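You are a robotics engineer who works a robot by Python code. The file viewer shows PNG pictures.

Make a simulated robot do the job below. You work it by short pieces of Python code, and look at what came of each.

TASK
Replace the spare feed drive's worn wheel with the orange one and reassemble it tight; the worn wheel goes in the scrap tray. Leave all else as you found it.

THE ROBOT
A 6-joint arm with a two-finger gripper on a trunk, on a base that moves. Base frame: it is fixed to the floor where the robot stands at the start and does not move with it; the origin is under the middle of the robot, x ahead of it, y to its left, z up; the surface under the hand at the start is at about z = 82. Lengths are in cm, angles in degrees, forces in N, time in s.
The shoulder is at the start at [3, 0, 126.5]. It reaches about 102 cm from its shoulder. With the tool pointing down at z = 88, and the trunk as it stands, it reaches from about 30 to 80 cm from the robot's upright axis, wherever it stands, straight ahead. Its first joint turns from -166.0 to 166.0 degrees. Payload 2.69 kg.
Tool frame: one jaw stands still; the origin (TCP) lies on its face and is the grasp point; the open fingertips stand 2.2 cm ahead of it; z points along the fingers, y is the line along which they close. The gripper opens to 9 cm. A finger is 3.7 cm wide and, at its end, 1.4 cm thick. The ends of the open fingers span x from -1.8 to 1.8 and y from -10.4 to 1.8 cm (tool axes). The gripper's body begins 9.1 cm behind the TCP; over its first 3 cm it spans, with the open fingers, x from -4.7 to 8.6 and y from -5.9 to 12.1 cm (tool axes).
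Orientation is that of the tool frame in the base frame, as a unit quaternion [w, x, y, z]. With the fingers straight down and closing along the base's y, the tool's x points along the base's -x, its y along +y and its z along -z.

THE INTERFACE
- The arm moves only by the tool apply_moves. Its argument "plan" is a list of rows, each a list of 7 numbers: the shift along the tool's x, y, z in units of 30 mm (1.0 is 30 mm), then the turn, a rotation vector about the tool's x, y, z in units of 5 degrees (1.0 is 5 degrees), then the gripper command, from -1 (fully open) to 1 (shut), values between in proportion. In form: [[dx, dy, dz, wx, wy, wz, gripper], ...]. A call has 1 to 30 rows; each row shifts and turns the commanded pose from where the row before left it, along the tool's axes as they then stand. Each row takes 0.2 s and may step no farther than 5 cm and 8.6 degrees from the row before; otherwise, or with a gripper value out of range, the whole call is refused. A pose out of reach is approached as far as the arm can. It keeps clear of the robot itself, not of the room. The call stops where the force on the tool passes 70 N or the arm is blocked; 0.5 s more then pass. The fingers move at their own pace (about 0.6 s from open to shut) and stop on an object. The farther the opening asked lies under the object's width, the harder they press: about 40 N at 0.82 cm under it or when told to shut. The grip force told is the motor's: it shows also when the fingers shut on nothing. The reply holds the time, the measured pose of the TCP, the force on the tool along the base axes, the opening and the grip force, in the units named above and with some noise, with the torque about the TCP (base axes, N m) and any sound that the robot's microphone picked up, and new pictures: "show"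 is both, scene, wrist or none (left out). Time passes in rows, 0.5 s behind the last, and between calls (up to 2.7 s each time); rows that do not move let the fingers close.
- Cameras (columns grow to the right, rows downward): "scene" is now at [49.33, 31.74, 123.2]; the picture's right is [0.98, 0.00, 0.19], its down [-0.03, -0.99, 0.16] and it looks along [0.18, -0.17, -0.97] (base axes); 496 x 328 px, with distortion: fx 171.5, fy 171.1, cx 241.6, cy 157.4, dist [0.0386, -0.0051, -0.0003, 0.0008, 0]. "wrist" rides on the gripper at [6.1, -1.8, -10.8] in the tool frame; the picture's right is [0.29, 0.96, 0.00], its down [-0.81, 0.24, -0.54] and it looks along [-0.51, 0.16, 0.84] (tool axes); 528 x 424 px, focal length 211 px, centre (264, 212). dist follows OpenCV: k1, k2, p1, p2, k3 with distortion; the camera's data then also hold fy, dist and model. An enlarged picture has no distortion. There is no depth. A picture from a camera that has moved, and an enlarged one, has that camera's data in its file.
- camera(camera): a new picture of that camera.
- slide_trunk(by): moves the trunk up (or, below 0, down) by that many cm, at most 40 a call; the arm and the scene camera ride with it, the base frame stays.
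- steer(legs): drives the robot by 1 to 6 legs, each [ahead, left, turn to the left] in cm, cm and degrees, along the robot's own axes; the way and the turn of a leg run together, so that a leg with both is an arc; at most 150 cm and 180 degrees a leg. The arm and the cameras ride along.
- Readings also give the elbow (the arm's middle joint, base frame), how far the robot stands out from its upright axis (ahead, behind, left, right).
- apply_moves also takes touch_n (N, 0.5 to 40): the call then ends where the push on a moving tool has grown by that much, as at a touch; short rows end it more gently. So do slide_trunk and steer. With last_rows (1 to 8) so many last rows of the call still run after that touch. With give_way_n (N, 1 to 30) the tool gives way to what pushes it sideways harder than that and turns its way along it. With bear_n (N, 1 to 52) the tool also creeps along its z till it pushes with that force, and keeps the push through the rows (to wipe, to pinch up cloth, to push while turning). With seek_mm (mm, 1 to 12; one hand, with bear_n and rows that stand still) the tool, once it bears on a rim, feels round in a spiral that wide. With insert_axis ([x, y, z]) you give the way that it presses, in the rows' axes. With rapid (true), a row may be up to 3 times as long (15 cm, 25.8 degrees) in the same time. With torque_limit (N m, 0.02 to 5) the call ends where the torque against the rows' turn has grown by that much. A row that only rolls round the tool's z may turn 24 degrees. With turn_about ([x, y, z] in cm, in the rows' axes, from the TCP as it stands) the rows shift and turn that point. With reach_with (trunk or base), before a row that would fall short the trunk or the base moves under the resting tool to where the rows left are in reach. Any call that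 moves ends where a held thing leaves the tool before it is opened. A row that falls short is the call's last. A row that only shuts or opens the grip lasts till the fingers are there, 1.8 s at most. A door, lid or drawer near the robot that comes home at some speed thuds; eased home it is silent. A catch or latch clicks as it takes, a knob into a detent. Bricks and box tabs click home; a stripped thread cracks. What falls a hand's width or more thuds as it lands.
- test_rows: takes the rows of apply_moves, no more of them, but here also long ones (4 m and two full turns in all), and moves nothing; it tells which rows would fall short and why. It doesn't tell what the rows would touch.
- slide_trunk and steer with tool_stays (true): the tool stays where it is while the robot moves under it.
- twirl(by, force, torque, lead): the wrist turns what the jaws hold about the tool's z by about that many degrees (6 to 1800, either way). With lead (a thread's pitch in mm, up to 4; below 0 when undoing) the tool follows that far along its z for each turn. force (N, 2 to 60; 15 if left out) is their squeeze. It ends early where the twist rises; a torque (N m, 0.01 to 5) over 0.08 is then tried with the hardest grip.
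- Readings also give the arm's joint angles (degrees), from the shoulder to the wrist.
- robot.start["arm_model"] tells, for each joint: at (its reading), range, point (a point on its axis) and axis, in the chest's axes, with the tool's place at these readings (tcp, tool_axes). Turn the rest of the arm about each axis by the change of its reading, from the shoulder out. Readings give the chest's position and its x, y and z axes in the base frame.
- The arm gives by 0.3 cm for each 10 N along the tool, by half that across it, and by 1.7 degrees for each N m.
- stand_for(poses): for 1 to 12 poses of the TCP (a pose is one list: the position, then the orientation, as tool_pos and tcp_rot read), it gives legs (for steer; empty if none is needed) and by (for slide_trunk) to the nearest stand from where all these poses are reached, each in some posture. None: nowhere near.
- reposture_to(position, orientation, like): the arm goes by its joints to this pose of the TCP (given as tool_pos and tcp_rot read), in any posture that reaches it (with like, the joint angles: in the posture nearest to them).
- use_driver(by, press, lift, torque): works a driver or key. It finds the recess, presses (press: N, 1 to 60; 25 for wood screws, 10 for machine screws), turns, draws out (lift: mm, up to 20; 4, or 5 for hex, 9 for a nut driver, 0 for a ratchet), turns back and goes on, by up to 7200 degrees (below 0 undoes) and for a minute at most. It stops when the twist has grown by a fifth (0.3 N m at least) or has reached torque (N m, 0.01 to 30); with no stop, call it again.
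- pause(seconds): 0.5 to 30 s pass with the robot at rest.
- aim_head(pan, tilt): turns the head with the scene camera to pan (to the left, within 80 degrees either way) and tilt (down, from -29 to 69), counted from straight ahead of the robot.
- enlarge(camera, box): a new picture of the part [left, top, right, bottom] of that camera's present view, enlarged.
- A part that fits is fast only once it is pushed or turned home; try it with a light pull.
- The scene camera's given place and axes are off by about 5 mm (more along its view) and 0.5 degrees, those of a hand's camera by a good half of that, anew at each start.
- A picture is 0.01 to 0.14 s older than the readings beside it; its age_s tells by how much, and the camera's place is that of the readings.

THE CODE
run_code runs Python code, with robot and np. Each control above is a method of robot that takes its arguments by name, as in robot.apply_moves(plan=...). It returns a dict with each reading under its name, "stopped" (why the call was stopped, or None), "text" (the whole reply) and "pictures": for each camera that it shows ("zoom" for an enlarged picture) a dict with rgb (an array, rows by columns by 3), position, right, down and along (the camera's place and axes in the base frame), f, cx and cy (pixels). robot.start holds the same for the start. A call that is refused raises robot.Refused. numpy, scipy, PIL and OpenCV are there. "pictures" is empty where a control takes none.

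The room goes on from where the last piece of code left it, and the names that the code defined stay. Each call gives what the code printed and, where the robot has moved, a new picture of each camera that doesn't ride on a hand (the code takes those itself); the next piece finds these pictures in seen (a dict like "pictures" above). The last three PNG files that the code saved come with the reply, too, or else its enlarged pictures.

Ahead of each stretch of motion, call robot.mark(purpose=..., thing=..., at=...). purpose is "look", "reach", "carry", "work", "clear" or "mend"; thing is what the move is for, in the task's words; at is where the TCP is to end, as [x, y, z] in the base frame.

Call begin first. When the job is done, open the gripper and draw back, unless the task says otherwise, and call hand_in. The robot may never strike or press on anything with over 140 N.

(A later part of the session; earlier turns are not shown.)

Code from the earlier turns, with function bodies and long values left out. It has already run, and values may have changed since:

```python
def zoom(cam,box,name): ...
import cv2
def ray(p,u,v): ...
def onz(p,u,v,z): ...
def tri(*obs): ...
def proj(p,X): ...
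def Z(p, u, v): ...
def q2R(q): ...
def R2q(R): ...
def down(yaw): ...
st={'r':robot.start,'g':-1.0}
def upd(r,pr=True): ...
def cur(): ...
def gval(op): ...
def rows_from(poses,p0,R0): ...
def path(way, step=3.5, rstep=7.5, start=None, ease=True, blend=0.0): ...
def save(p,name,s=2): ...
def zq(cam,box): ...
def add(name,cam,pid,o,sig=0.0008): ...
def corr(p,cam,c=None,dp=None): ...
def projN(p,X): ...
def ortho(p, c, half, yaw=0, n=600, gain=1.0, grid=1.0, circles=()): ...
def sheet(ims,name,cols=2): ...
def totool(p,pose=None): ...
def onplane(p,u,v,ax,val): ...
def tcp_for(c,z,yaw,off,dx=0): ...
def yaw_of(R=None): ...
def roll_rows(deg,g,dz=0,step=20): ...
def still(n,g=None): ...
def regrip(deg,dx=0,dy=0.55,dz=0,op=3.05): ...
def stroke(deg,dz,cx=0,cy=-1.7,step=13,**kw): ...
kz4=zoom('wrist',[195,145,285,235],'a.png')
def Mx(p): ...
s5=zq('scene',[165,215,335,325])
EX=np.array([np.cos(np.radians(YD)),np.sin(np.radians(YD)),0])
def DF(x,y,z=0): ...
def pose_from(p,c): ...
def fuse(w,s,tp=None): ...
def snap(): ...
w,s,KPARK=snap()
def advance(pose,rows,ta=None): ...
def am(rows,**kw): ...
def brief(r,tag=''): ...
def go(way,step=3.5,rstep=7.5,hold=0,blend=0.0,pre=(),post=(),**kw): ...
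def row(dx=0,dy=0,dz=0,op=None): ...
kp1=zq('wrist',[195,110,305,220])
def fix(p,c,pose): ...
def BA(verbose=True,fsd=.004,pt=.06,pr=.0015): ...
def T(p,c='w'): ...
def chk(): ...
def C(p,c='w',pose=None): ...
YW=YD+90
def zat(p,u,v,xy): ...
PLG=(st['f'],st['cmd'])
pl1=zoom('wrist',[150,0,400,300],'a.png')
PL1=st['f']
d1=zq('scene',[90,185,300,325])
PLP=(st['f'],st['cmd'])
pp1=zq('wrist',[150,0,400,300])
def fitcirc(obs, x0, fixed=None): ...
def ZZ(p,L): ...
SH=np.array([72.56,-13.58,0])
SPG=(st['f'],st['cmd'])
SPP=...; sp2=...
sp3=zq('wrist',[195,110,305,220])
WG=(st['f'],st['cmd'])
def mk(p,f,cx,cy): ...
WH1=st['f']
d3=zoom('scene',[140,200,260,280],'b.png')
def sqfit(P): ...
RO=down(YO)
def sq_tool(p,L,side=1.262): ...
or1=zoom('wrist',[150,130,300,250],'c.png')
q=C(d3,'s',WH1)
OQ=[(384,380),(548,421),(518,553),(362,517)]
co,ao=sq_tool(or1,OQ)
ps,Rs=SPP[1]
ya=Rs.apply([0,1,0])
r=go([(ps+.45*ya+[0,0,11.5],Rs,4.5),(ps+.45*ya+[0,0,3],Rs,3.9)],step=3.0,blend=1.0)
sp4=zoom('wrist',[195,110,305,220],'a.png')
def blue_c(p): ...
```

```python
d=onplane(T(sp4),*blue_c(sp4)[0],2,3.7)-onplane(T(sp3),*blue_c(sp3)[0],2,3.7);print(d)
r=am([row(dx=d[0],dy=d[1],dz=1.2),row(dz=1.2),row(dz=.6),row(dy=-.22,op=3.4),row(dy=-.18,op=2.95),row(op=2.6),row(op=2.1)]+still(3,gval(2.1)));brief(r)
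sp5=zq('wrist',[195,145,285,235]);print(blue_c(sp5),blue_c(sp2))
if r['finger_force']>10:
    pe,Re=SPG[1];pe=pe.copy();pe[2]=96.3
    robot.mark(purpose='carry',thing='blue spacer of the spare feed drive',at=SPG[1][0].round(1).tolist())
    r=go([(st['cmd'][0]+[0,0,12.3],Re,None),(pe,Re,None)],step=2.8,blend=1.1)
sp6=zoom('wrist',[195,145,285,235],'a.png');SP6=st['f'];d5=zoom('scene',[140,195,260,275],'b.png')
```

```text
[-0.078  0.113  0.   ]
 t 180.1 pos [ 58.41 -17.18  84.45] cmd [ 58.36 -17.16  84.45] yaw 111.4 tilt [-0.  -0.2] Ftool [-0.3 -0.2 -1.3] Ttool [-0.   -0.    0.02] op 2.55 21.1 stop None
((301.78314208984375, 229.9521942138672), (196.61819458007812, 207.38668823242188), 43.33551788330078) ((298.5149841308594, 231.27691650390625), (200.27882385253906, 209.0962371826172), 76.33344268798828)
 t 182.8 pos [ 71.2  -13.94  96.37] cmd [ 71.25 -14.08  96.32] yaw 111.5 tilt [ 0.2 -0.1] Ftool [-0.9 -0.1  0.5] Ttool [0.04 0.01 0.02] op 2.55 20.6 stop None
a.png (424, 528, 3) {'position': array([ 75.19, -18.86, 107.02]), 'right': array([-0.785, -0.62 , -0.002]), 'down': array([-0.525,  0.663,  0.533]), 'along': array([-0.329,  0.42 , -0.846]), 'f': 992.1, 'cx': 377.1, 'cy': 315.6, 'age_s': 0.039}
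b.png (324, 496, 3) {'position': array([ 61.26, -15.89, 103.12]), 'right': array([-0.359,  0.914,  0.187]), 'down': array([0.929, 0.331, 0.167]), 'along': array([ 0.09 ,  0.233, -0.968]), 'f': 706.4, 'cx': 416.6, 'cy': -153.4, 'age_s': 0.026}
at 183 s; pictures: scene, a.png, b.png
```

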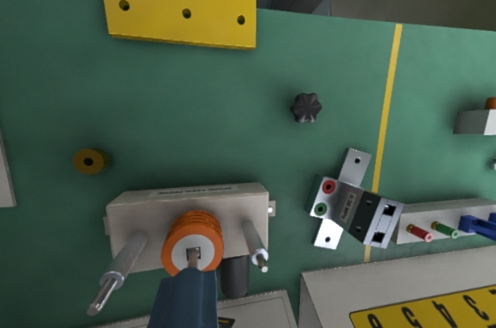

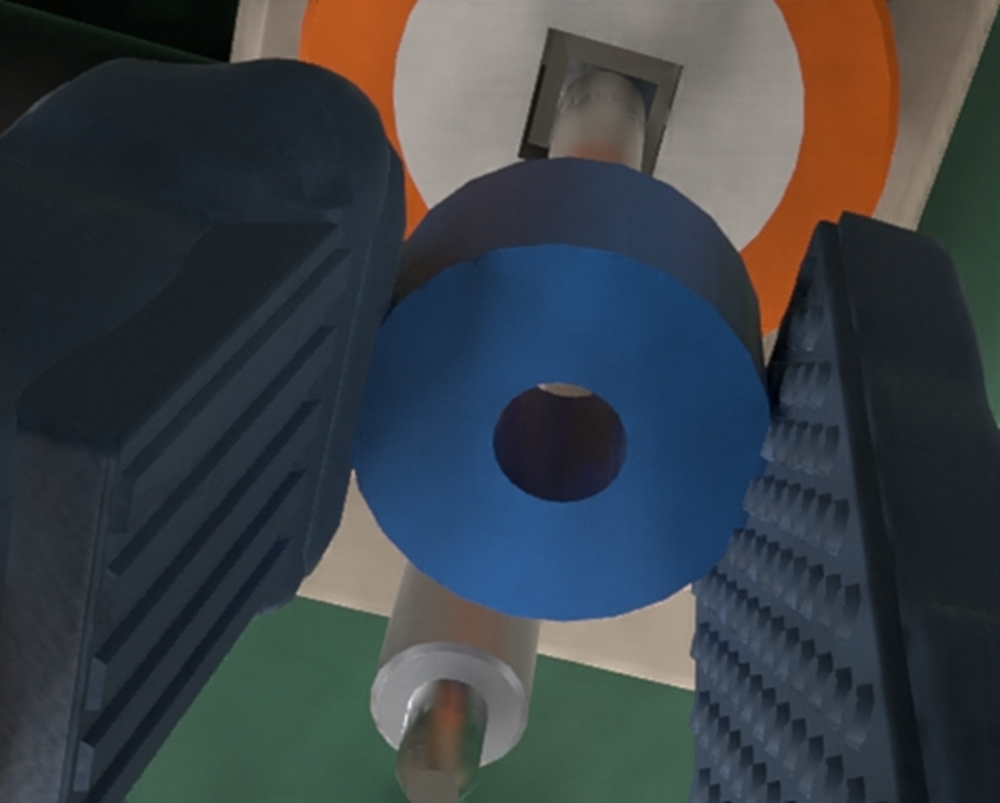

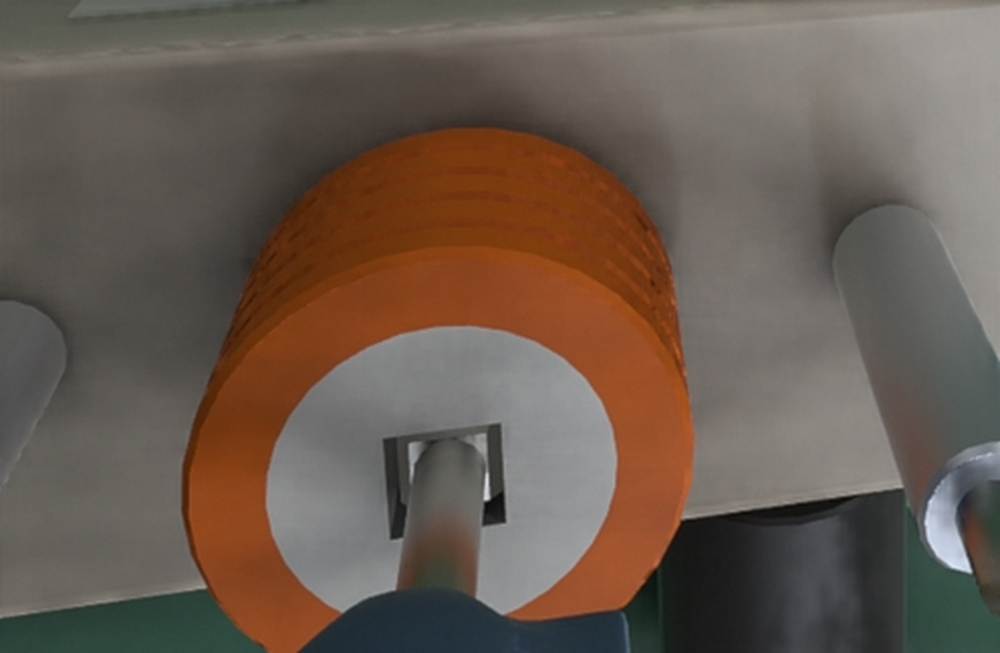

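```python
def dT(p,a,b,z,c='w'): return onplane(*Z(T(p,c),*a),2,z)-onplane(*Z(T(p,c),*b),2,z)
e1=dT(sp6,(604,68),(607,87),7.3);e2=dT(sp6,(450,642),(455,654),5.2);e3=dT(d5,(447,437),(461,429),7.3,'s');eh=dT(sp6,(560,442),(558,447),.7);print(e1,e2,e3,eh)
d=(e1+e2+e3)/3-eh
r=am([row(dx=d[0],dy=d[1],dz=.4)]+[row(dz=.3)]*15,touch_n=6);brief(r)
sp7=zoom('wrist',[195,145,285,235],'a.png')
```

```text
[ 0.168 -0.074  0.   ] [ 0.128 -0.079  0.   ] [ 0.161 -0.079  0.   ] [0.04  0.004 0.   ]
 t 186.7 pos [ 71.33 -14.11  91.8 ] cmd [ 71.37 -14.14  91.8 ] yaw 111.5 tilt [ 0.1 -0.1] Ftool [-1.5  3.9 -1.9] Ttool [-0.1  -0.01 -0.04] op 2.55 21.0 stop stopped in row 16: the force on the tool changed by as much as was asked; the commanded pose now lies on the row's line, as far along as the tool got stopped in row 16: the force on the tool changed by as much as was asked; the commanded pose now lies on the row's line, as far along as the tool got
a.png (424, 528, 3) {'position': array([ 75.26, -19.01, 102.33]), 'right': array([-0.786, -0.618, -0.   ]), 'down': array([-0.522,  0.664,  0.534]), 'along': array([-0.33 ,  0.42 , -0.845]), 'f': 992.1, 'cx': 377.1, 'cy': 315.6, 'age_s': 0.05}
at 187 s; pictures: scene, a.png
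```

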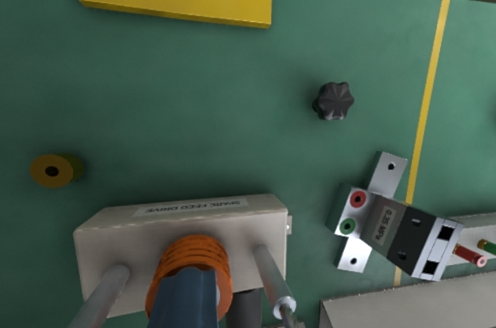

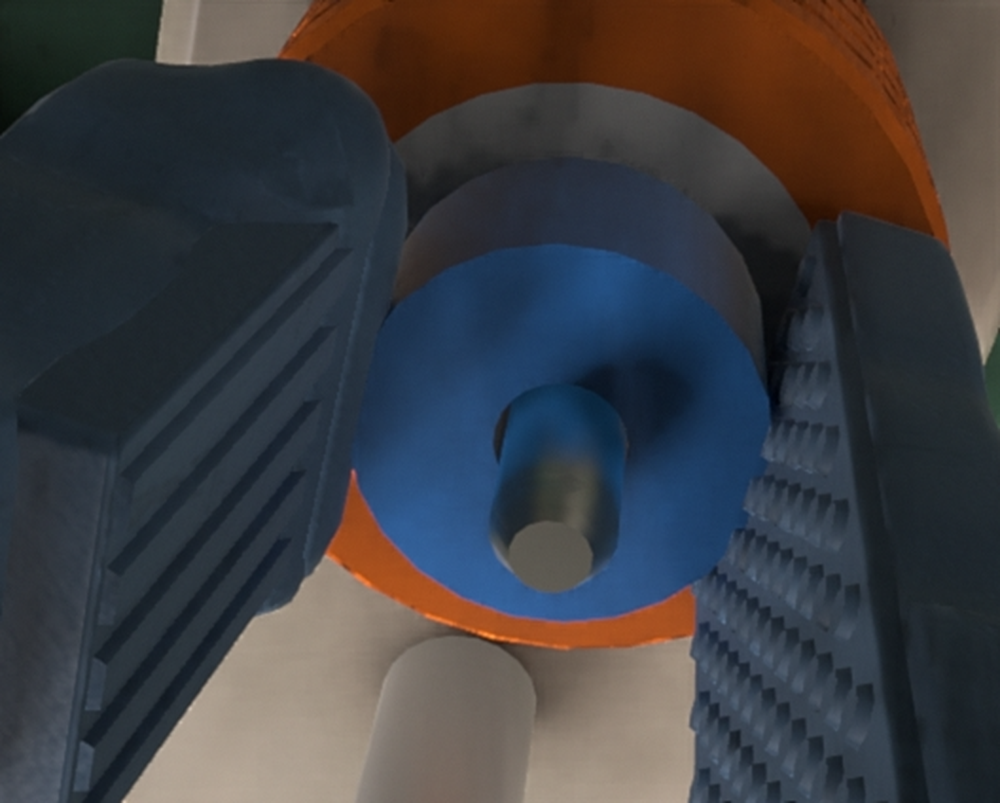

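```python
robot.mark(purpose='clear',thing='blue spacer of the spare feed drive',at=tcp_for(SH,96,YW,1.8).round(1).tolist())
r=am([row(dy=.06,op=2.9),row(op=3.4),row(dy=.4,op=3.9),row(dz=-1.2,op=4),row(dz=-1.8,op=4.2),row(dz=-1.4,op=4.4)]);brief(r)
pp,Rp=PLP[1];ya=Rp.apply([0,1,0])
robot.mark(purpose='reach',thing='yellow plate of the spare feed drive',at=pp.round(1).tolist())
r=go([(pp+.4*ya+10*EX+[0,0,12.3],Rp,5.8),(pp+.4*ya+[0,0,6.5],Rp,6.3),(pp+.4*ya+[0,0,2.97],Rp,6.3)],step=3.0,blend=1.0)
pp2=zoom('wrist',[150,0,400,300],'a.png');PP2=st['f']
def holes(p):
    im=p['rgb'].astype(float);s=im[...,0]+im[...,1]-2*im[...,2];y=(s>0.5*np.percentile(s,95)).astype(np.uint8)
    cs,h=cv2.findContours(y,cv2.RETR_CCOMP,cv2.CHAIN_APPROX_NONE);big=int(np.argmax([cv2.contourArea(c) for c in cs]))
    H=[cv2.fitEllipse(c) for c,k in zip(cs,h[0]) if k[3]==big and cv2.contourArea(c)>40]
    return np.array(sorted([(e[0][0]+.5,e[0][1]+.5) for e in H],key=lambda a:a[1]))
for p in(pp1,pp2): print(np.array([onplane(T(p),*uv,2,3.9) for uv in holes(p)]))
print(np.array([onplane(T(pl1),*uv,2,.9) for uv in holes(pl1)]))
```

```text
t 189.2 pos [ 71.02 -14.38  96.4 ] cmd [ 70.96 -14.33  96.26] yaw 111.5 tilt [-0.   0.2] Ftool [0.4 0.6 0.3] Ttool [-0.04 -0.03 -0.02] op 4.5 0.0 stop None
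 t 191.9 pos [ 48.12 -23.07  86.6 ] cmd [ 48.16 -23.18  86.67] yaw 111.5 tilt [-0.2 -0. ] Ftool [ 0.4  0.7 -0.8] Ttool [ 0.01 -0.01  0.02] op 6.26 0.0 stop None
a.png (424, 528, 3) {'position': array([ 52.2 , -28.01,  97.32]), 'right': array([-0.785, -0.619,  0.002]), 'down': array([-0.521,  0.662,  0.538]), 'along': array([-0.335,  0.422, -0.843]), 'f': 297.6, 'cx': 248.5, 'cy': 299.6, 'age_s': 0.047}
[[ 6.155 -2.98   3.9  ]
 [ 0.301 -2.988  3.9  ]
 [-5.556 -3.002  3.9  ]]
[[ 6.066 -2.974  3.9  ]
 [ 0.142 -2.973  3.9  ]
 [-5.806 -2.971  3.9  ]]
[[ 5.957 -2.568  0.9  ]
 [ 0.083 -2.576  0.9  ]
 [-5.794 -2.566  0.9  ]]
at 192 s; pictures: scene, a.png
```

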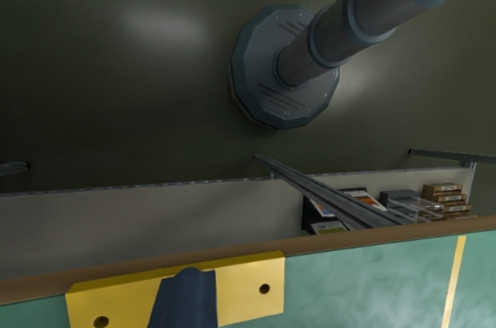

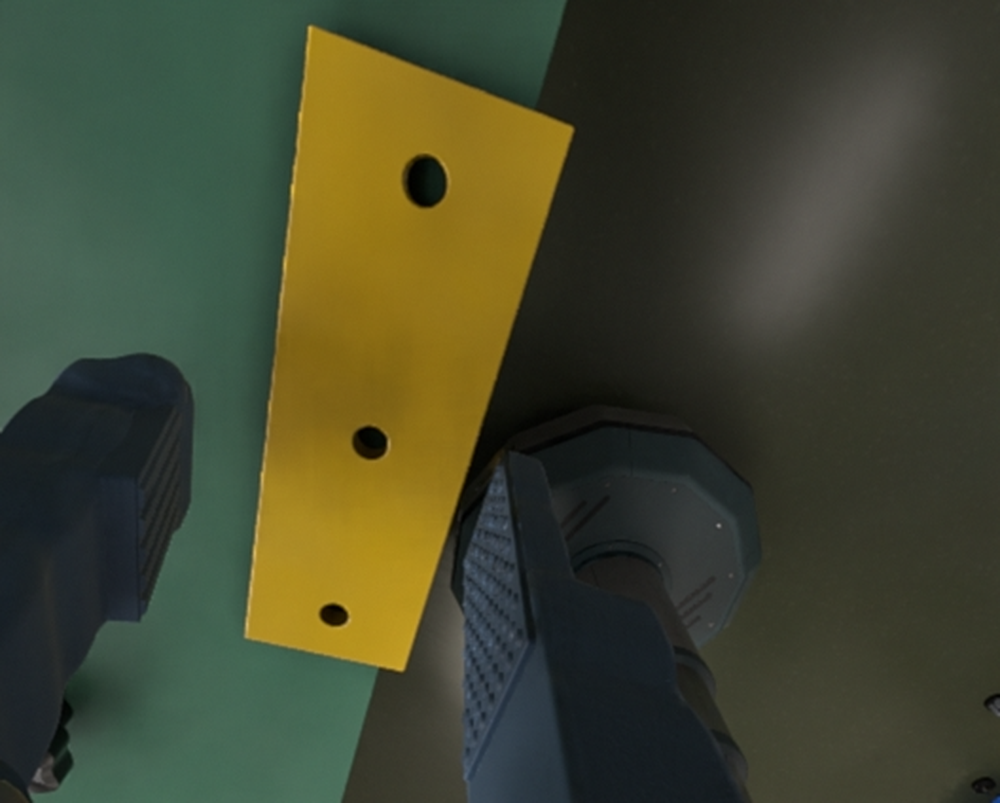

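```python
r=am([row(dx=.1,dz=1.2),row(dz=1.1),row(dz=.53),row(dy=-.22,op=5.8),row(dy=-.17,op=5.4),row(op=5.05),row(op=4.45)]+still(3,gval(4.45)));brief(r)
pl2=zq('wrist',[150,0,400,300]);print(np.array([onplane(T(pl2),*uv,2,.9) for uv in holes(pl2)]))
if r['finger_force']>15:
    pe,Re=PLG[1];pe=pe.copy();pe[2]=96.0
    robot.mark(purpose='carry',thing='yellow plate of the spare feed drive',at=PLG[1][0].round(1).tolist())
    p0=st['cmd'][0]
    r=go([(p0+[0,0,5],Re,None),(p0+9*EX+[0,0,12.5],Re,None),(pe,Re,None)],step=2.6,blend=1.1)
pl3=zoom('wrist',[150,0,400,300],'a.png');PL3=st['f'];d6=zq('scene',[90,185,300,325]);print(np.array([onplane(T(pl3),*uv,2,.9) for uv in holes(pl3)]))
sheet([cv2.resize(p['rgb'],None,fx=2,fy=2,interpolation=cv2.INTER_CUBIC) for p in(d1,d6)],'b.png',1)
h3=zoom('wrist',[207,36,295,106],'c.png')
```

```text
t 194.5 pos [ 48.6  -23.16  83.8 ] cmd [ 48.57 -23.14  83.82] yaw 111.5 tilt [-0.2  0.1] Ftool [ 0.   0.  -0.2] Ttool [-0.05  0.02  0.01] op 5.16 35.9 stop None
[[ 5.813 -2.577  0.9  ]
 [-0.055 -2.581  0.9  ]
 [-5.948 -2.578  0.9  ]]
 t 197.7 pos [ 70.07 -14.53  96.24] cmd [ 70.15 -14.52  96.07] yaw 111.5 tilt [-0.2  0. ] Ftool [ 0.1 -0.5  1.9] Ttool [-0.02  0.05 -0.02] op 5.16 35.6 stop None
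a.png (424, 528, 3) {'position': array([ 74.08, -19.53, 106.84]), 'right': array([-0.786, -0.618,  0.002]), 'down': array([-0.521,  0.663,  0.538]), 'along': array([-0.334,  0.422, -0.843]), 'f': 297.6, 'cx': 248.5, 'cy': 299.6, 'age_s': 0.04}
[[ 5.813 -2.567  0.9  ]
 [-0.083 -2.573  0.9  ]
 [-5.946 -2.57   0.9  ]]
c.png (424, 528, 3) {'position': array([ 74.08, -19.53, 106.84]), 'right': array([-0.786, -0.618,  0.002]), 'down': array([-0.521,  0.663,  0.538]), 'along': array([-0.334,  0.422, -0.843]), 'f': 1263.5, 'cx': 342.0, 'cy': 1058.0, 'age_s': 0.04}
at 198 s; pictures: scene, a.png, b.png, c.png
```

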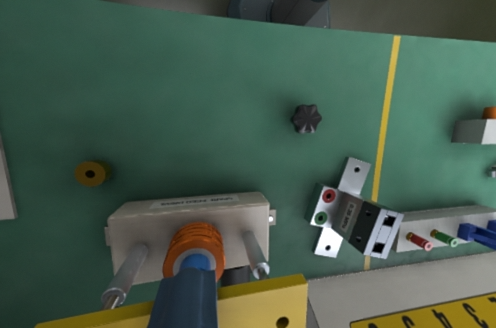

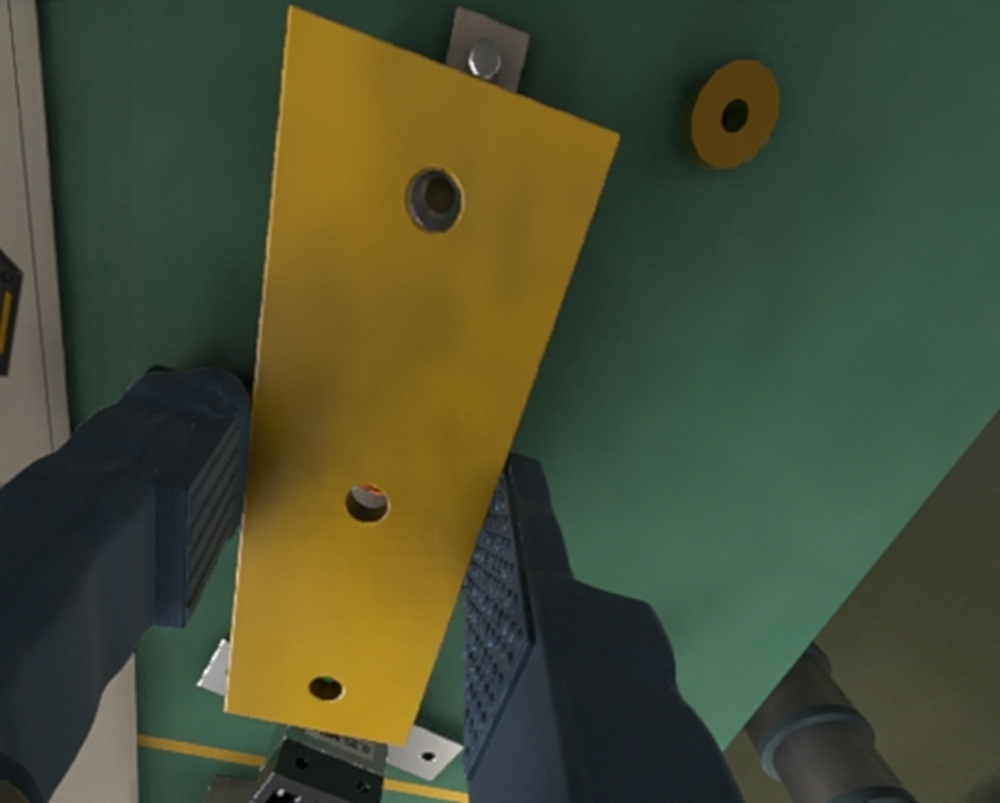

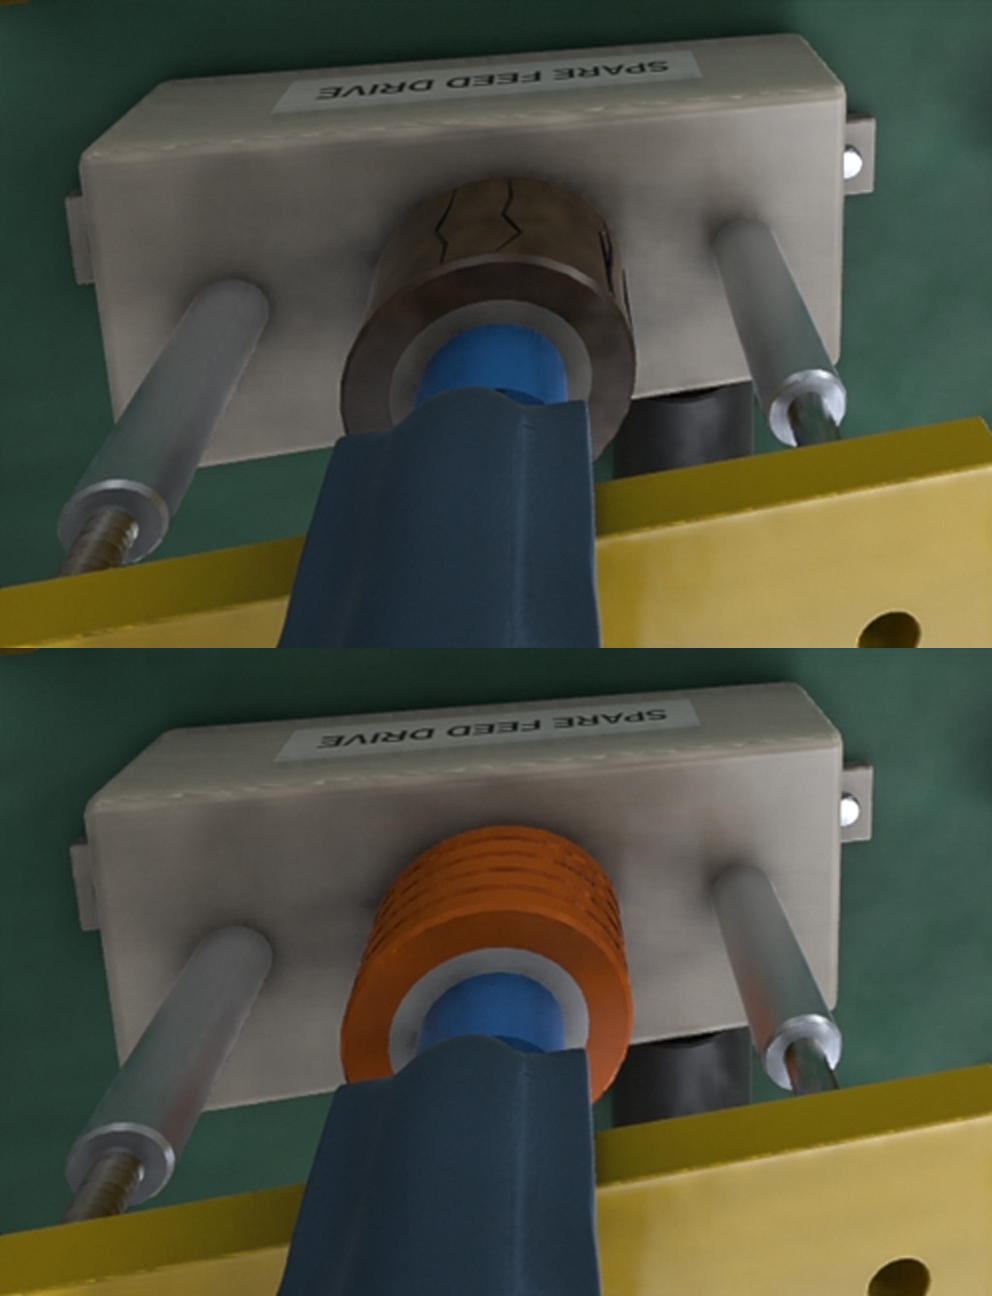

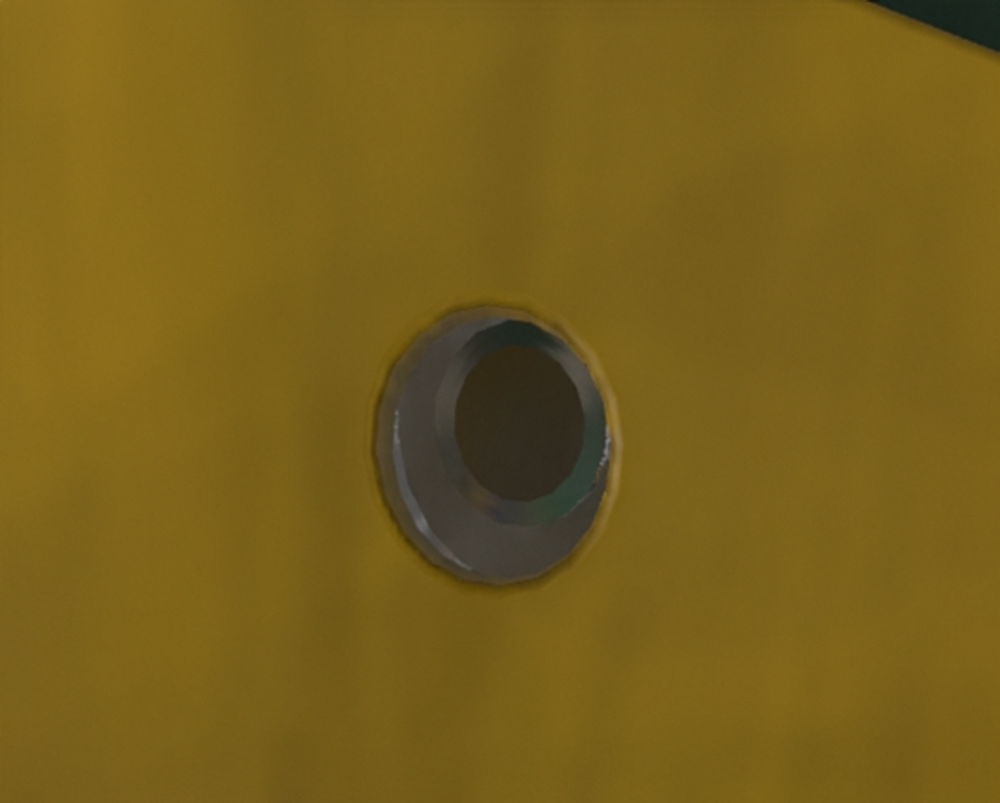

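```python
zt=st['f'][0][2]
s_=onplane(*Z(T(h3),520,423),2,zt-93.25);h_=onplane(*Z(T(h3),497,444),2,.9);print(s_,h_)
k=1000/992
for p,a,b,z in((d1,(114,521),(807,408),PL1[0][2]),(d6,(120,1163-648),(801,1053-648),zt)):
    A_,B_=[onplane(*Z(T(p,'s'),u*k,v*k),2,z-91.17) for u,v in(a,b)];print(A_,B_,np.degrees(np.arctan2(*(A_-B_)[1::-1])))
d=s_-h_;print(d)
r=am([row(dx=d[0],dy=d[1],dz=.3)]+[row(dz=.25)]*14,touch_n=7);brief(r)
pl4=zoom('wrist',[150,0,400,300],'a.png');save(st['s'],'s.png')
```

```text
[ 5.926 -2.572  2.993] [ 5.826 -2.557  0.9  ]
[ 5.742 -2.474  4.764] [-5.856 -2.518  4.764] 0.21815381317486
[ 5.821 -2.68   5.073] [-5.838 -2.732  5.073] 0.255076768482972
[ 0.099 -0.014  2.093]
 t 201.3 pos [ 70.13 -14.68  92.81] cmd [ 70.18 -14.6   92.81] yaw 111.6 tilt [0.1 0.1] Ftool [-0.9 -0.5 -0.4] Ttool [-0.02 -0.13 -0.06] op 5.16 35.3 stop stopped in row 15: the force on the tool changed by as much as was asked; the commanded pose now lies on the row's line, as far along as the tool got stopped in row 15: the force on the tool changed by as much as was asked; the commanded pose now lies on the row's line, as far along as the tool got
a.png (424, 528, 3) {'position': array([ 74.05, -19.75, 103.42]), 'right': array([-0.785, -0.62 , -0.002]), 'down': array([-0.524,  0.661,  0.537]), 'along': array([-0.332,  0.422, -0.844]), 'f': 297.6, 'cx': 248.5, 'cy': 299.6, 'age_s': 0.039}
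at 201 s; pictures: scene, a.png, s.png
```

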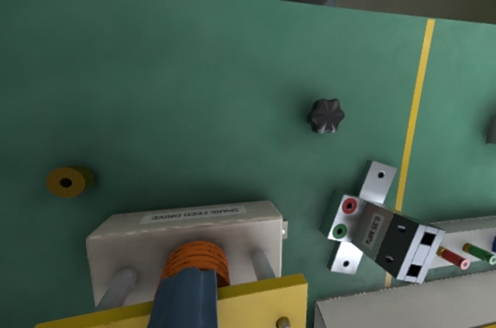

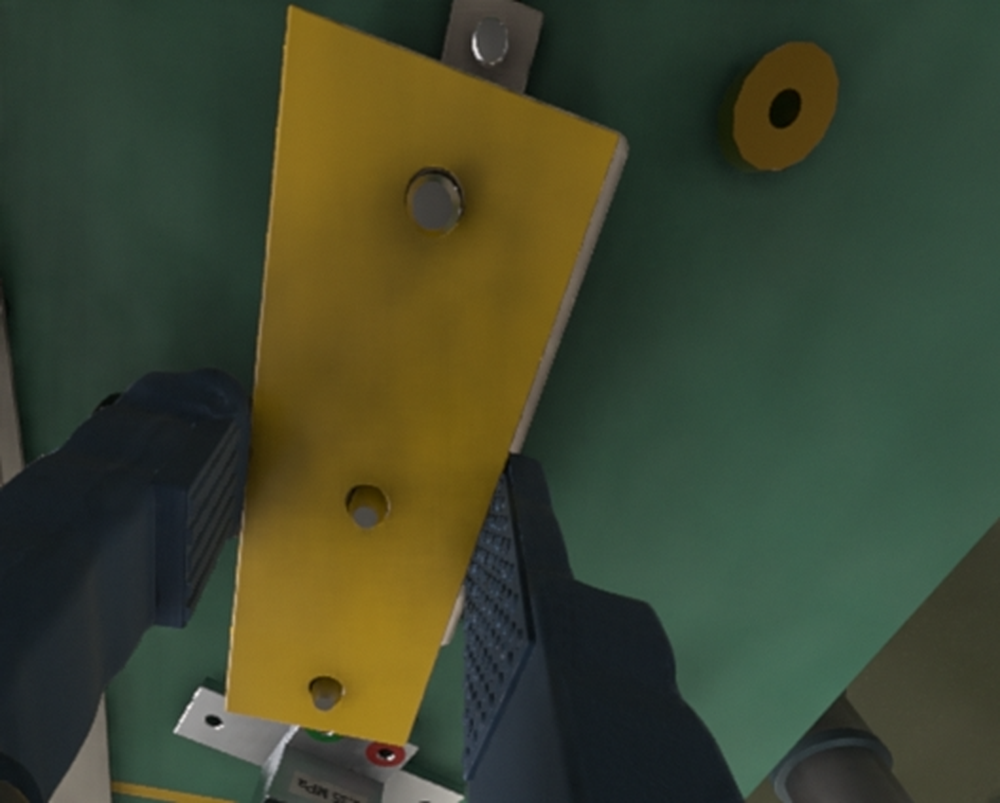

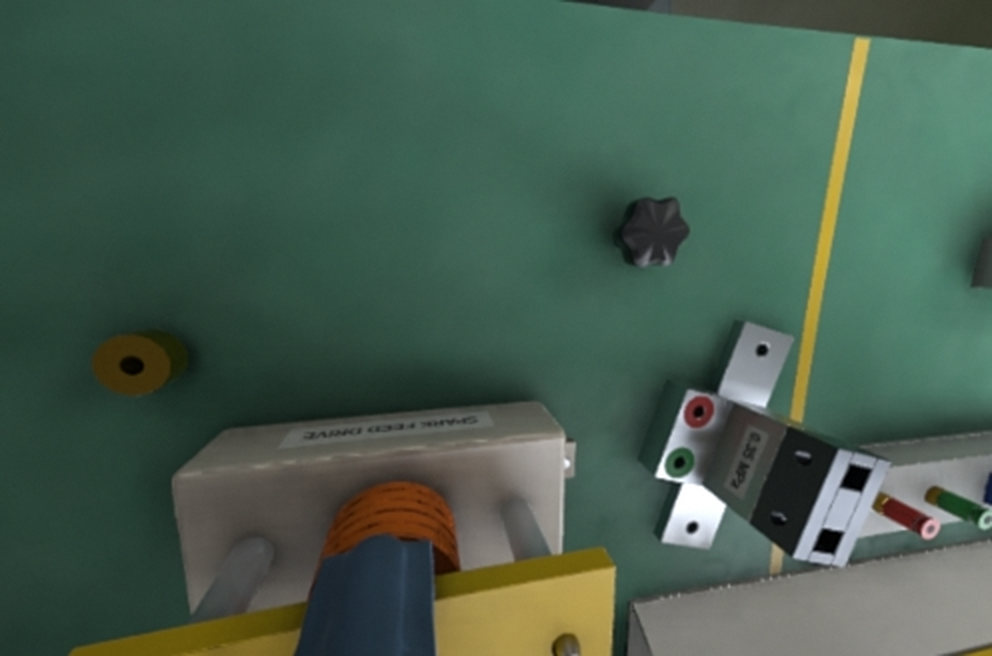

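```python
robot.mark(purpose='clear',thing='yellow plate of the spare feed drive',at=tcp_for(SH,96.5,YW,3).round(1).tolist())
r=am([row(op=5.4),row(op=5.9),row(dy=.4,op=6.3),row(dz=-1.2,op=6.3),row(dz=-1.6,op=6.3),row(dz=-1.0,op=6.3)]);brief(r)
P14=st['f'];a14=zq('wrist',[150,50,340,240]);b14=zoom('scene',[75,155,305,328],'b.png')
pk,Rk=KPARK;Rk=down(yaw_of(Rk));ya=Rk.apply([0,1,0])
robot.mark(purpose='reach',thing='star knob of the spare feed drive',at=pk.round(1).tolist())
r=go([(pk+.4*ya+[0,0,12.5],Rk,5.0),(pk+.4*ya+[0,0,3],Rk,4.8)],step=3.0,blend=1.1)
kp2=zoom('wrist',[195,110,305,220],'a.png');KP2=st['f']
def knob_fit(p,z):
    im=cv2.GaussianBlur(p['rgb'].astype(float),(0,0),1);m=((im[...,1]-im[...,0]<6)&(im[...,2]-im[...,0]<8)).astype(np.uint8)
    m=cv2.morphologyEx(m,cv2.MORPH_OPEN,np.ones((5,5)))
    cs,_=cv2.findContours(m,cv2.RETR_EXTERNAL,cv2.CHAIN_APPROX_NONE);c=max(cs,key=cv2.contourArea)[:,0]
    P=np.array([onplane(T(p),u+.5,v+.5,2,z)[:2] for u,v in c[::2]],np.float32);M=cv2.moments(P*100);c=np.array([M['m10'],M['m01']])/M['m00']/100
    zc=(P[:,0]-c[0])+1j*(P[:,1]-c[1]);rr=np.abs(zc)
    return c,(M['m00']/np.pi)**.5/100,np.degrees(np.angle(((rr-rr.mean())*np.exp(6j*np.angle(zc))).sum()))/6
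print(knob_fit(kp1,3.5),knob_fit(kp2,3.5))
```

```text
t 203.4 pos [ 69.88 -14.75  96.69] cmd [ 69.84 -14.75  96.64] yaw 111.6 tilt [ 0.1 -0.3] Ftool [0.9 0.5 0.6] Ttool [-0.02 -0.03  0.02] op 6.24 0.0 stop None
b.png (324, 496, 3) {'position': array([ 59.99, -16.67, 103.47]), 'right': array([-0.362,  0.914,  0.184]), 'down': array([0.928, 0.335, 0.162]), 'along': array([ 0.087,  0.23 , -0.969]), 'f': 331.1, 'cx': 343.5, 'cy': 4.5, 'age_s': 0.036}
 t 206.2 pos [52.86 -6.94 87.68] cmd [52.78 -6.93 87.74] yaw 111.5 tilt [-0. -0.] Ftool [-0.3  0.6 -0.4] Ttool [ 0.01 -0.01 -0.01] op 4.76 0.0 stop None
a.png (424, 528, 3) {'position': array([ 56.83, -11.86,  98.27]), 'right': array([-0.784, -0.62 ,  0.   ]), 'down': array([-0.523,  0.662,  0.537]), 'along': array([-0.333,  0.421, -0.844]), 'f': 811.7, 'cx': 318.0, 'cy': 393.2, 'age_s': 0.045}
(array([-0.344, -2.36 ]), 1.7812662955829197, np.float64(-1.2970308325864255)) (array([-0.31, -2.11]), 1.7889471488139799, np.float64(-1.2989959579002863))
at 206 s; pictures: scene, b.png, a.png
```

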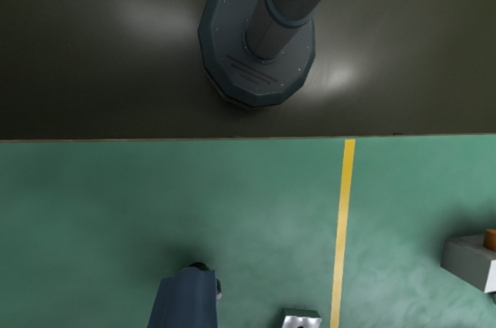

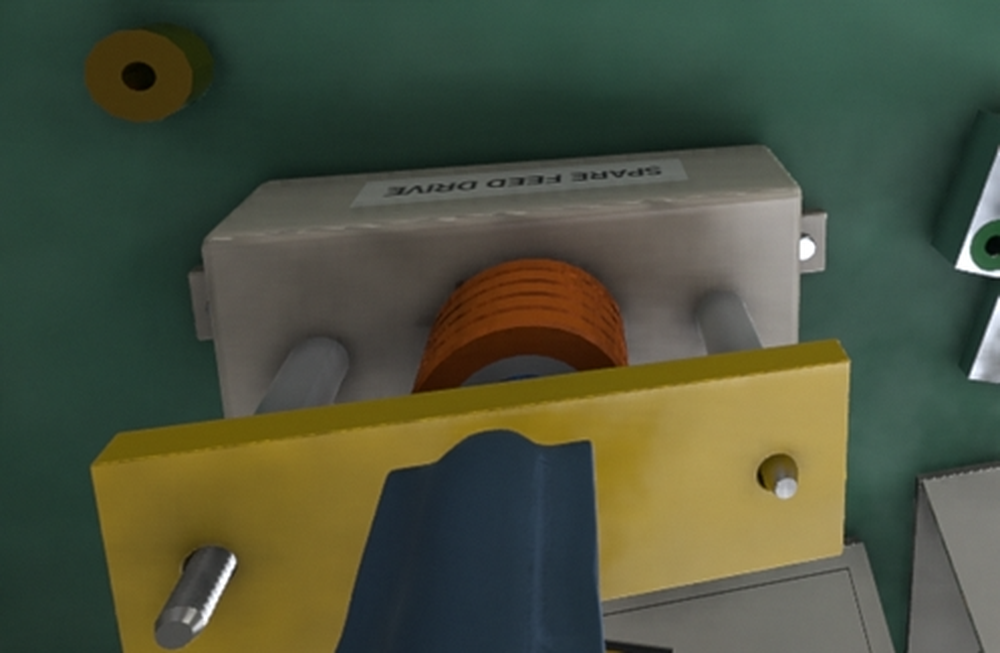

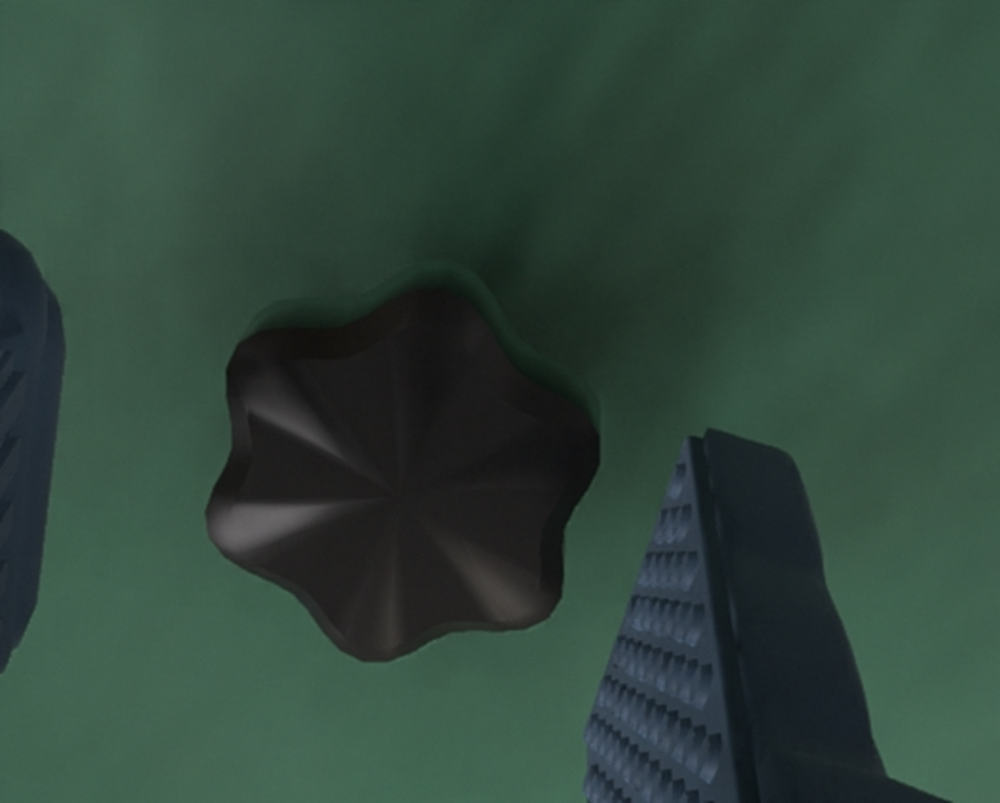

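```python
kc=onplane(*Z(T(kp2),402,493),2,3.05);print(kc)
r=am([row(dx=kc[0],dz=1.2,op=4.6),row(dz=1.2,op=4.5),row(dz=.62,op=4.4),row(dy=-.24,op=4.05),row(dy=-.15,op=3.7),row(op=3.38),row(op=2.9)]+still(3,gval(2.9)));brief(r)
kz6=zoom('wrist',[195,145,285,235],'c.png')
YS=134.5;RS=down(YS)
if r['finger_force']>12:
    STUD=np.array([74.72,-19.02,0]);pe=tcp_for(STUD,97.4,YS,1.7)
    robot.mark(purpose='carry',thing='star knob of the spare feed drive',at=tcp_for(STUD,95.1,YS,1.7).round(1).tolist())
    r=go([(st['cmd'][0]+[0,0,13],Rk,None),(pe,RS,None)],step=2.8,blend=1.1)
kz7=zoom('wrist',[195,145,285,235],'a.png');KZ7=st['f'];s7=zq('scene',[165,215,335,325])
sheet([cv2.resize(p['rgb'],None,fx=2,fy=2,interpolation=cv2.INTER_CUBIC) for p in(s5,s7)],'b.png',1)
```

```text
[-0.179 -2.086  3.05 ]
 t 208.5 pos [53.16 -6.67 84.69] cmd [53.1  -6.63 84.71] yaw 111.6 tilt [-0.1  0.1] Ftool [ 0.  -0.5 -1. ] Ttool [ 0.   -0.01 -0.  ] op 3.47 23.9 stop None
c.png (424, 528, 3) {'position': array([ 57.2 , -11.65,  95.28]), 'right': array([-0.784, -0.62 , -0.   ]), 'down': array([-0.523,  0.661,  0.537]), 'along': array([-0.333,  0.422, -0.843]), 'f': 992.1, 'cx': 377.1, 'cy': 315.6, 'age_s': 0.038}
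 t 212.1 pos [ 73.49 -20.23  97.32] cmd [ 73.5  -20.22  97.38] yaw 134.3 tilt [0.3 0.2] Ftool [0.4 1.5 0.2] Ttool [ 0.03  0.01 -0.03] op 3.47 24.4 stop None
a.png (424, 528, 3) {'position': array([ 79.05, -23.32, 107.98]), 'right': array([-0.484, -0.875, -0.005]), 'down': array([-0.741,  0.407,  0.534]), 'along': array([-0.465,  0.263, -0.845]), 'f': 992.1, 'cx': 377.1, 'cy': 315.6, 'age_s': 0.038}
at 212 s; pictures: scene, c.png, a.png, b.png
```

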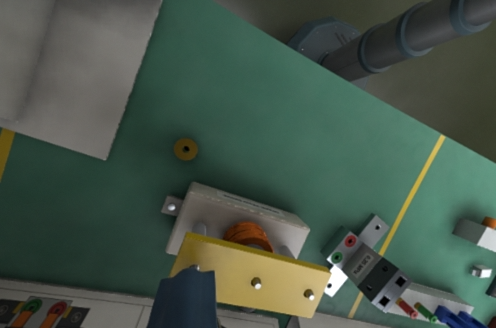

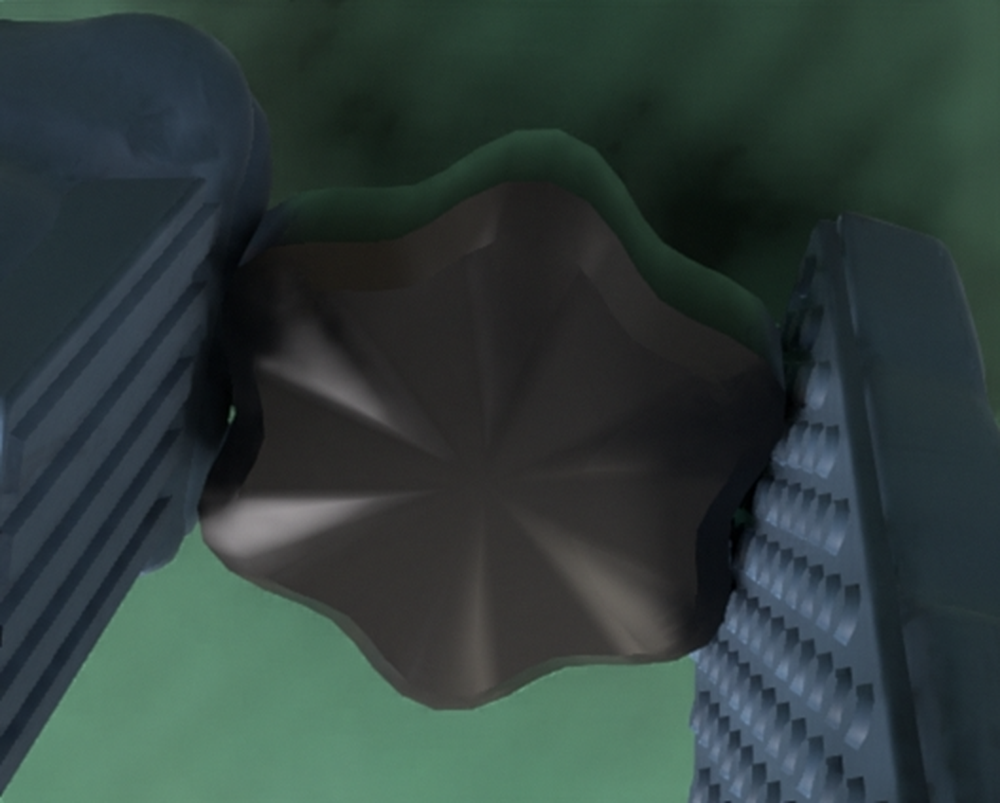

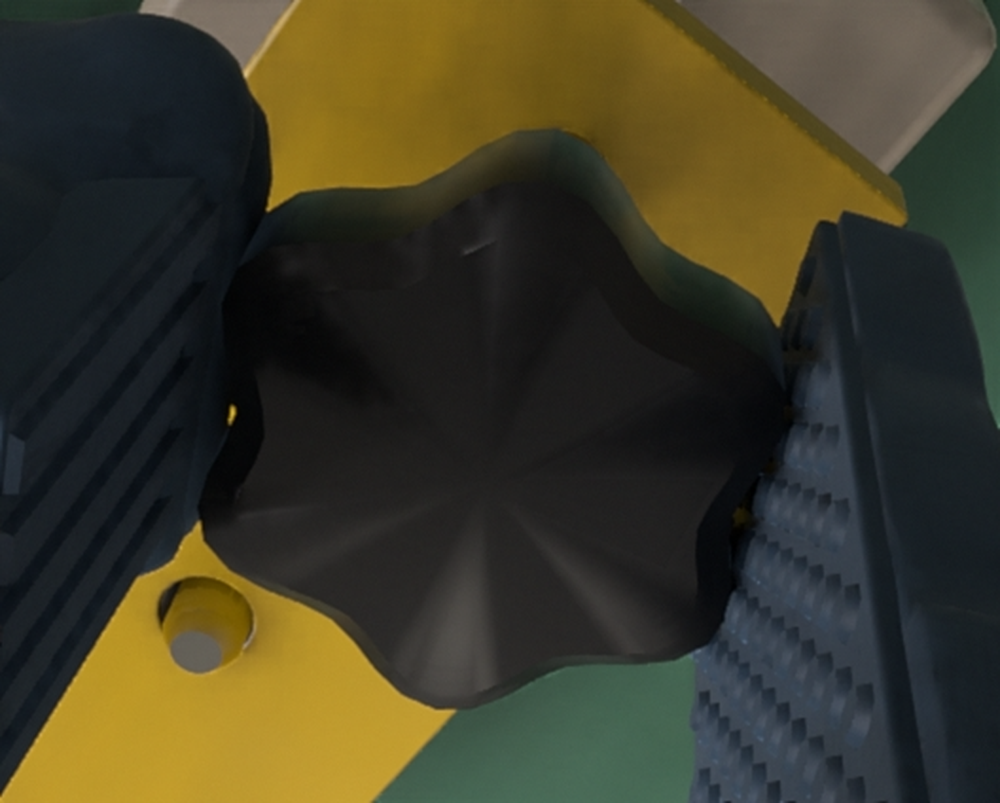

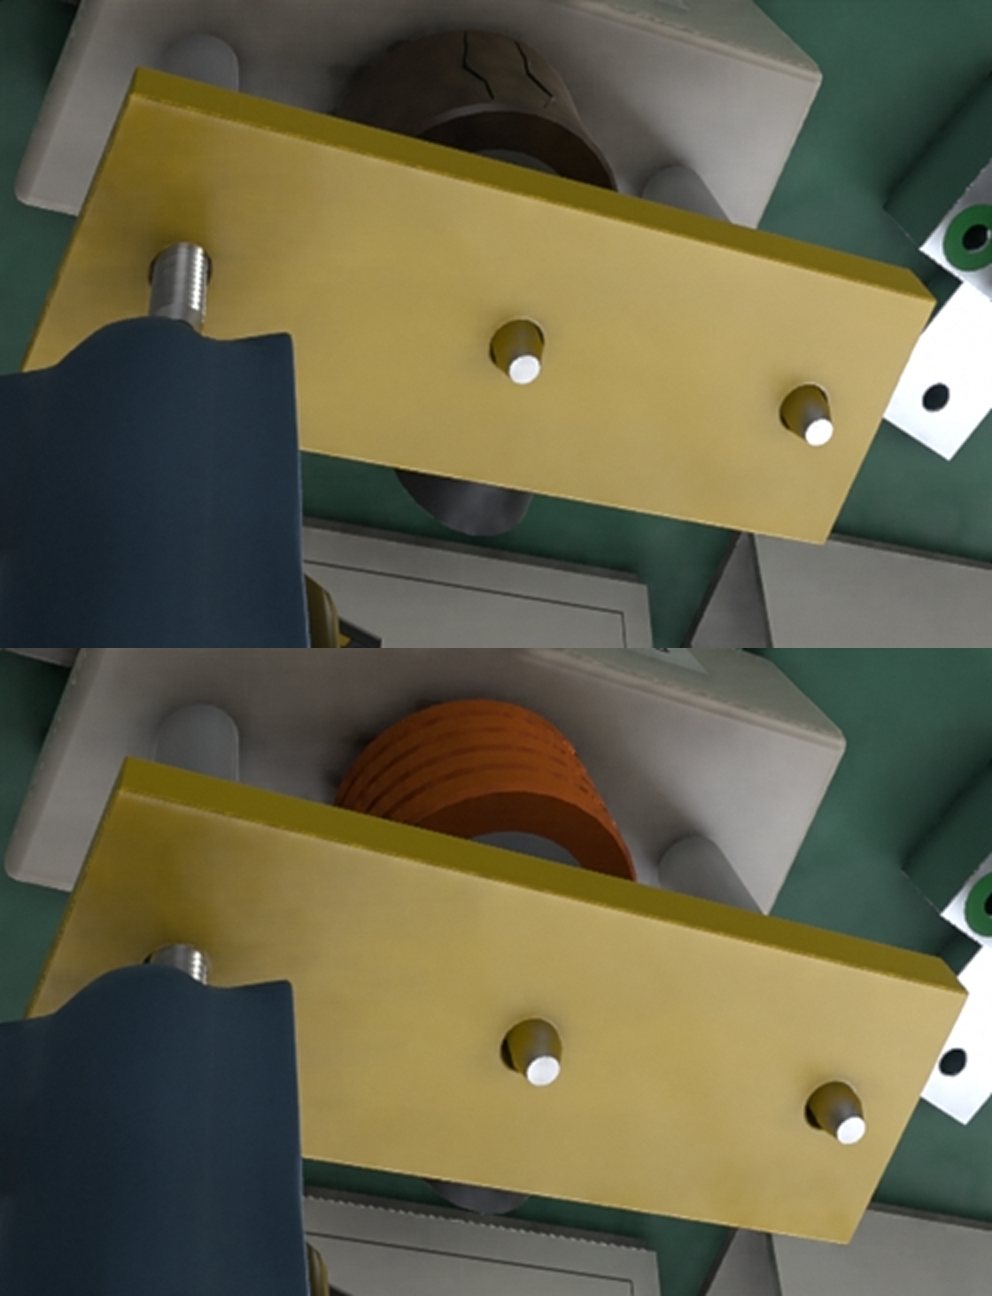

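```python
k=1000/992
def stud_tool(ps,sh,pin,pw,shw):
    q=T(ps,'s');o=q['position'];A_,B_=[onplane(*Z(q,u*k,v*k),2,5) for u,v in(sh,pin)];s=5.84/np.linalg.norm(A_-B_);A_,B_=o+s*(A_-o),o+s*(B_-o)
    Aw=onplane(*Z(T(pw),*shw),2,A_[2])
    print('scene',2*A_-B_,'wrist',Aw+A_-B_,'stereo',tri(Z(q,sh[0]*k,sh[1]*k),Z(T(pw),*shw))[0]+A_-B_)
    return (2*A_-B_+Aw+A_-B_)/2
r0=stud_tool(s5,(525,369),(819,432),kz4,(221,595));r1=stud_tool(s7,(543,1071-648),(851,1130-648),kz7,(197,652))
k0=onplane(*Z(T(kz4),481,487),2,.13);k1=onplane(*Z(T(kz7),486,478),2,.05);print(k0,k1)
dk=(r1-k1)-(r0-k0);print(dk,r1-k1,r0-k0)
```

```text
scene [-0.102 -1.647  5.79 ] wrist [-0.032 -1.496  5.79 ] stereo [-0.03  -1.505  5.7  ]
scene [-0.13  -1.823  4.908] wrist [-0.127 -1.573  4.908] stereo [-0.03  -1.572  4.71 ]
[-0.167 -1.707  0.13 ] [-0.048 -1.694  0.05 ]
[-0.18  -0.14  -0.802] [-0.08  -0.004  4.858] [0.1   0.136 5.66 ]
at 212 s; pictures: none, as the robot has not moved
```

```python
r=am([row(dx=-.11,dy=-.05,dz=.3),row(dz=.3),row(dz=.3)]+[row(dz=.15)]*13,touch_n=4);brief(r)
kz8=zoom('wrist',[195,145,285,235],'a.png');KZ8=st['f']
```

```text
t 215.7 pos [ 73.34 -20.23  94.92] cmd [ 73.47 -20.12  94.92] yaw 134.3 tilt [0.3 0.2] Ftool [0.8 1.1 0.4] Ttool [-0.04  0.01 -0.02] op 3.47 24.2 stop stopped in row 16: the force on the tool changed by as much as was asked; the commanded pose now lies on the row's line, as far along as the tool got stopped in row 16: the force on the tool changed by as much as was asked; the commanded pose now lies on the row's line, as far along as the tool got
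a.png (424, 528, 3) {'position': array([ 78.82, -23.36, 105.51]), 'right': array([-0.484, -0.875, -0.005]), 'down': array([-0.742,  0.407,  0.533]), 'along': array([-0.464,  0.262, -0.846]), 'f': 992.1, 'cx': 377.1, 'cy': 315.6, 'age_s': 0.031}
at 216 s; pictures: scene, a.png
```

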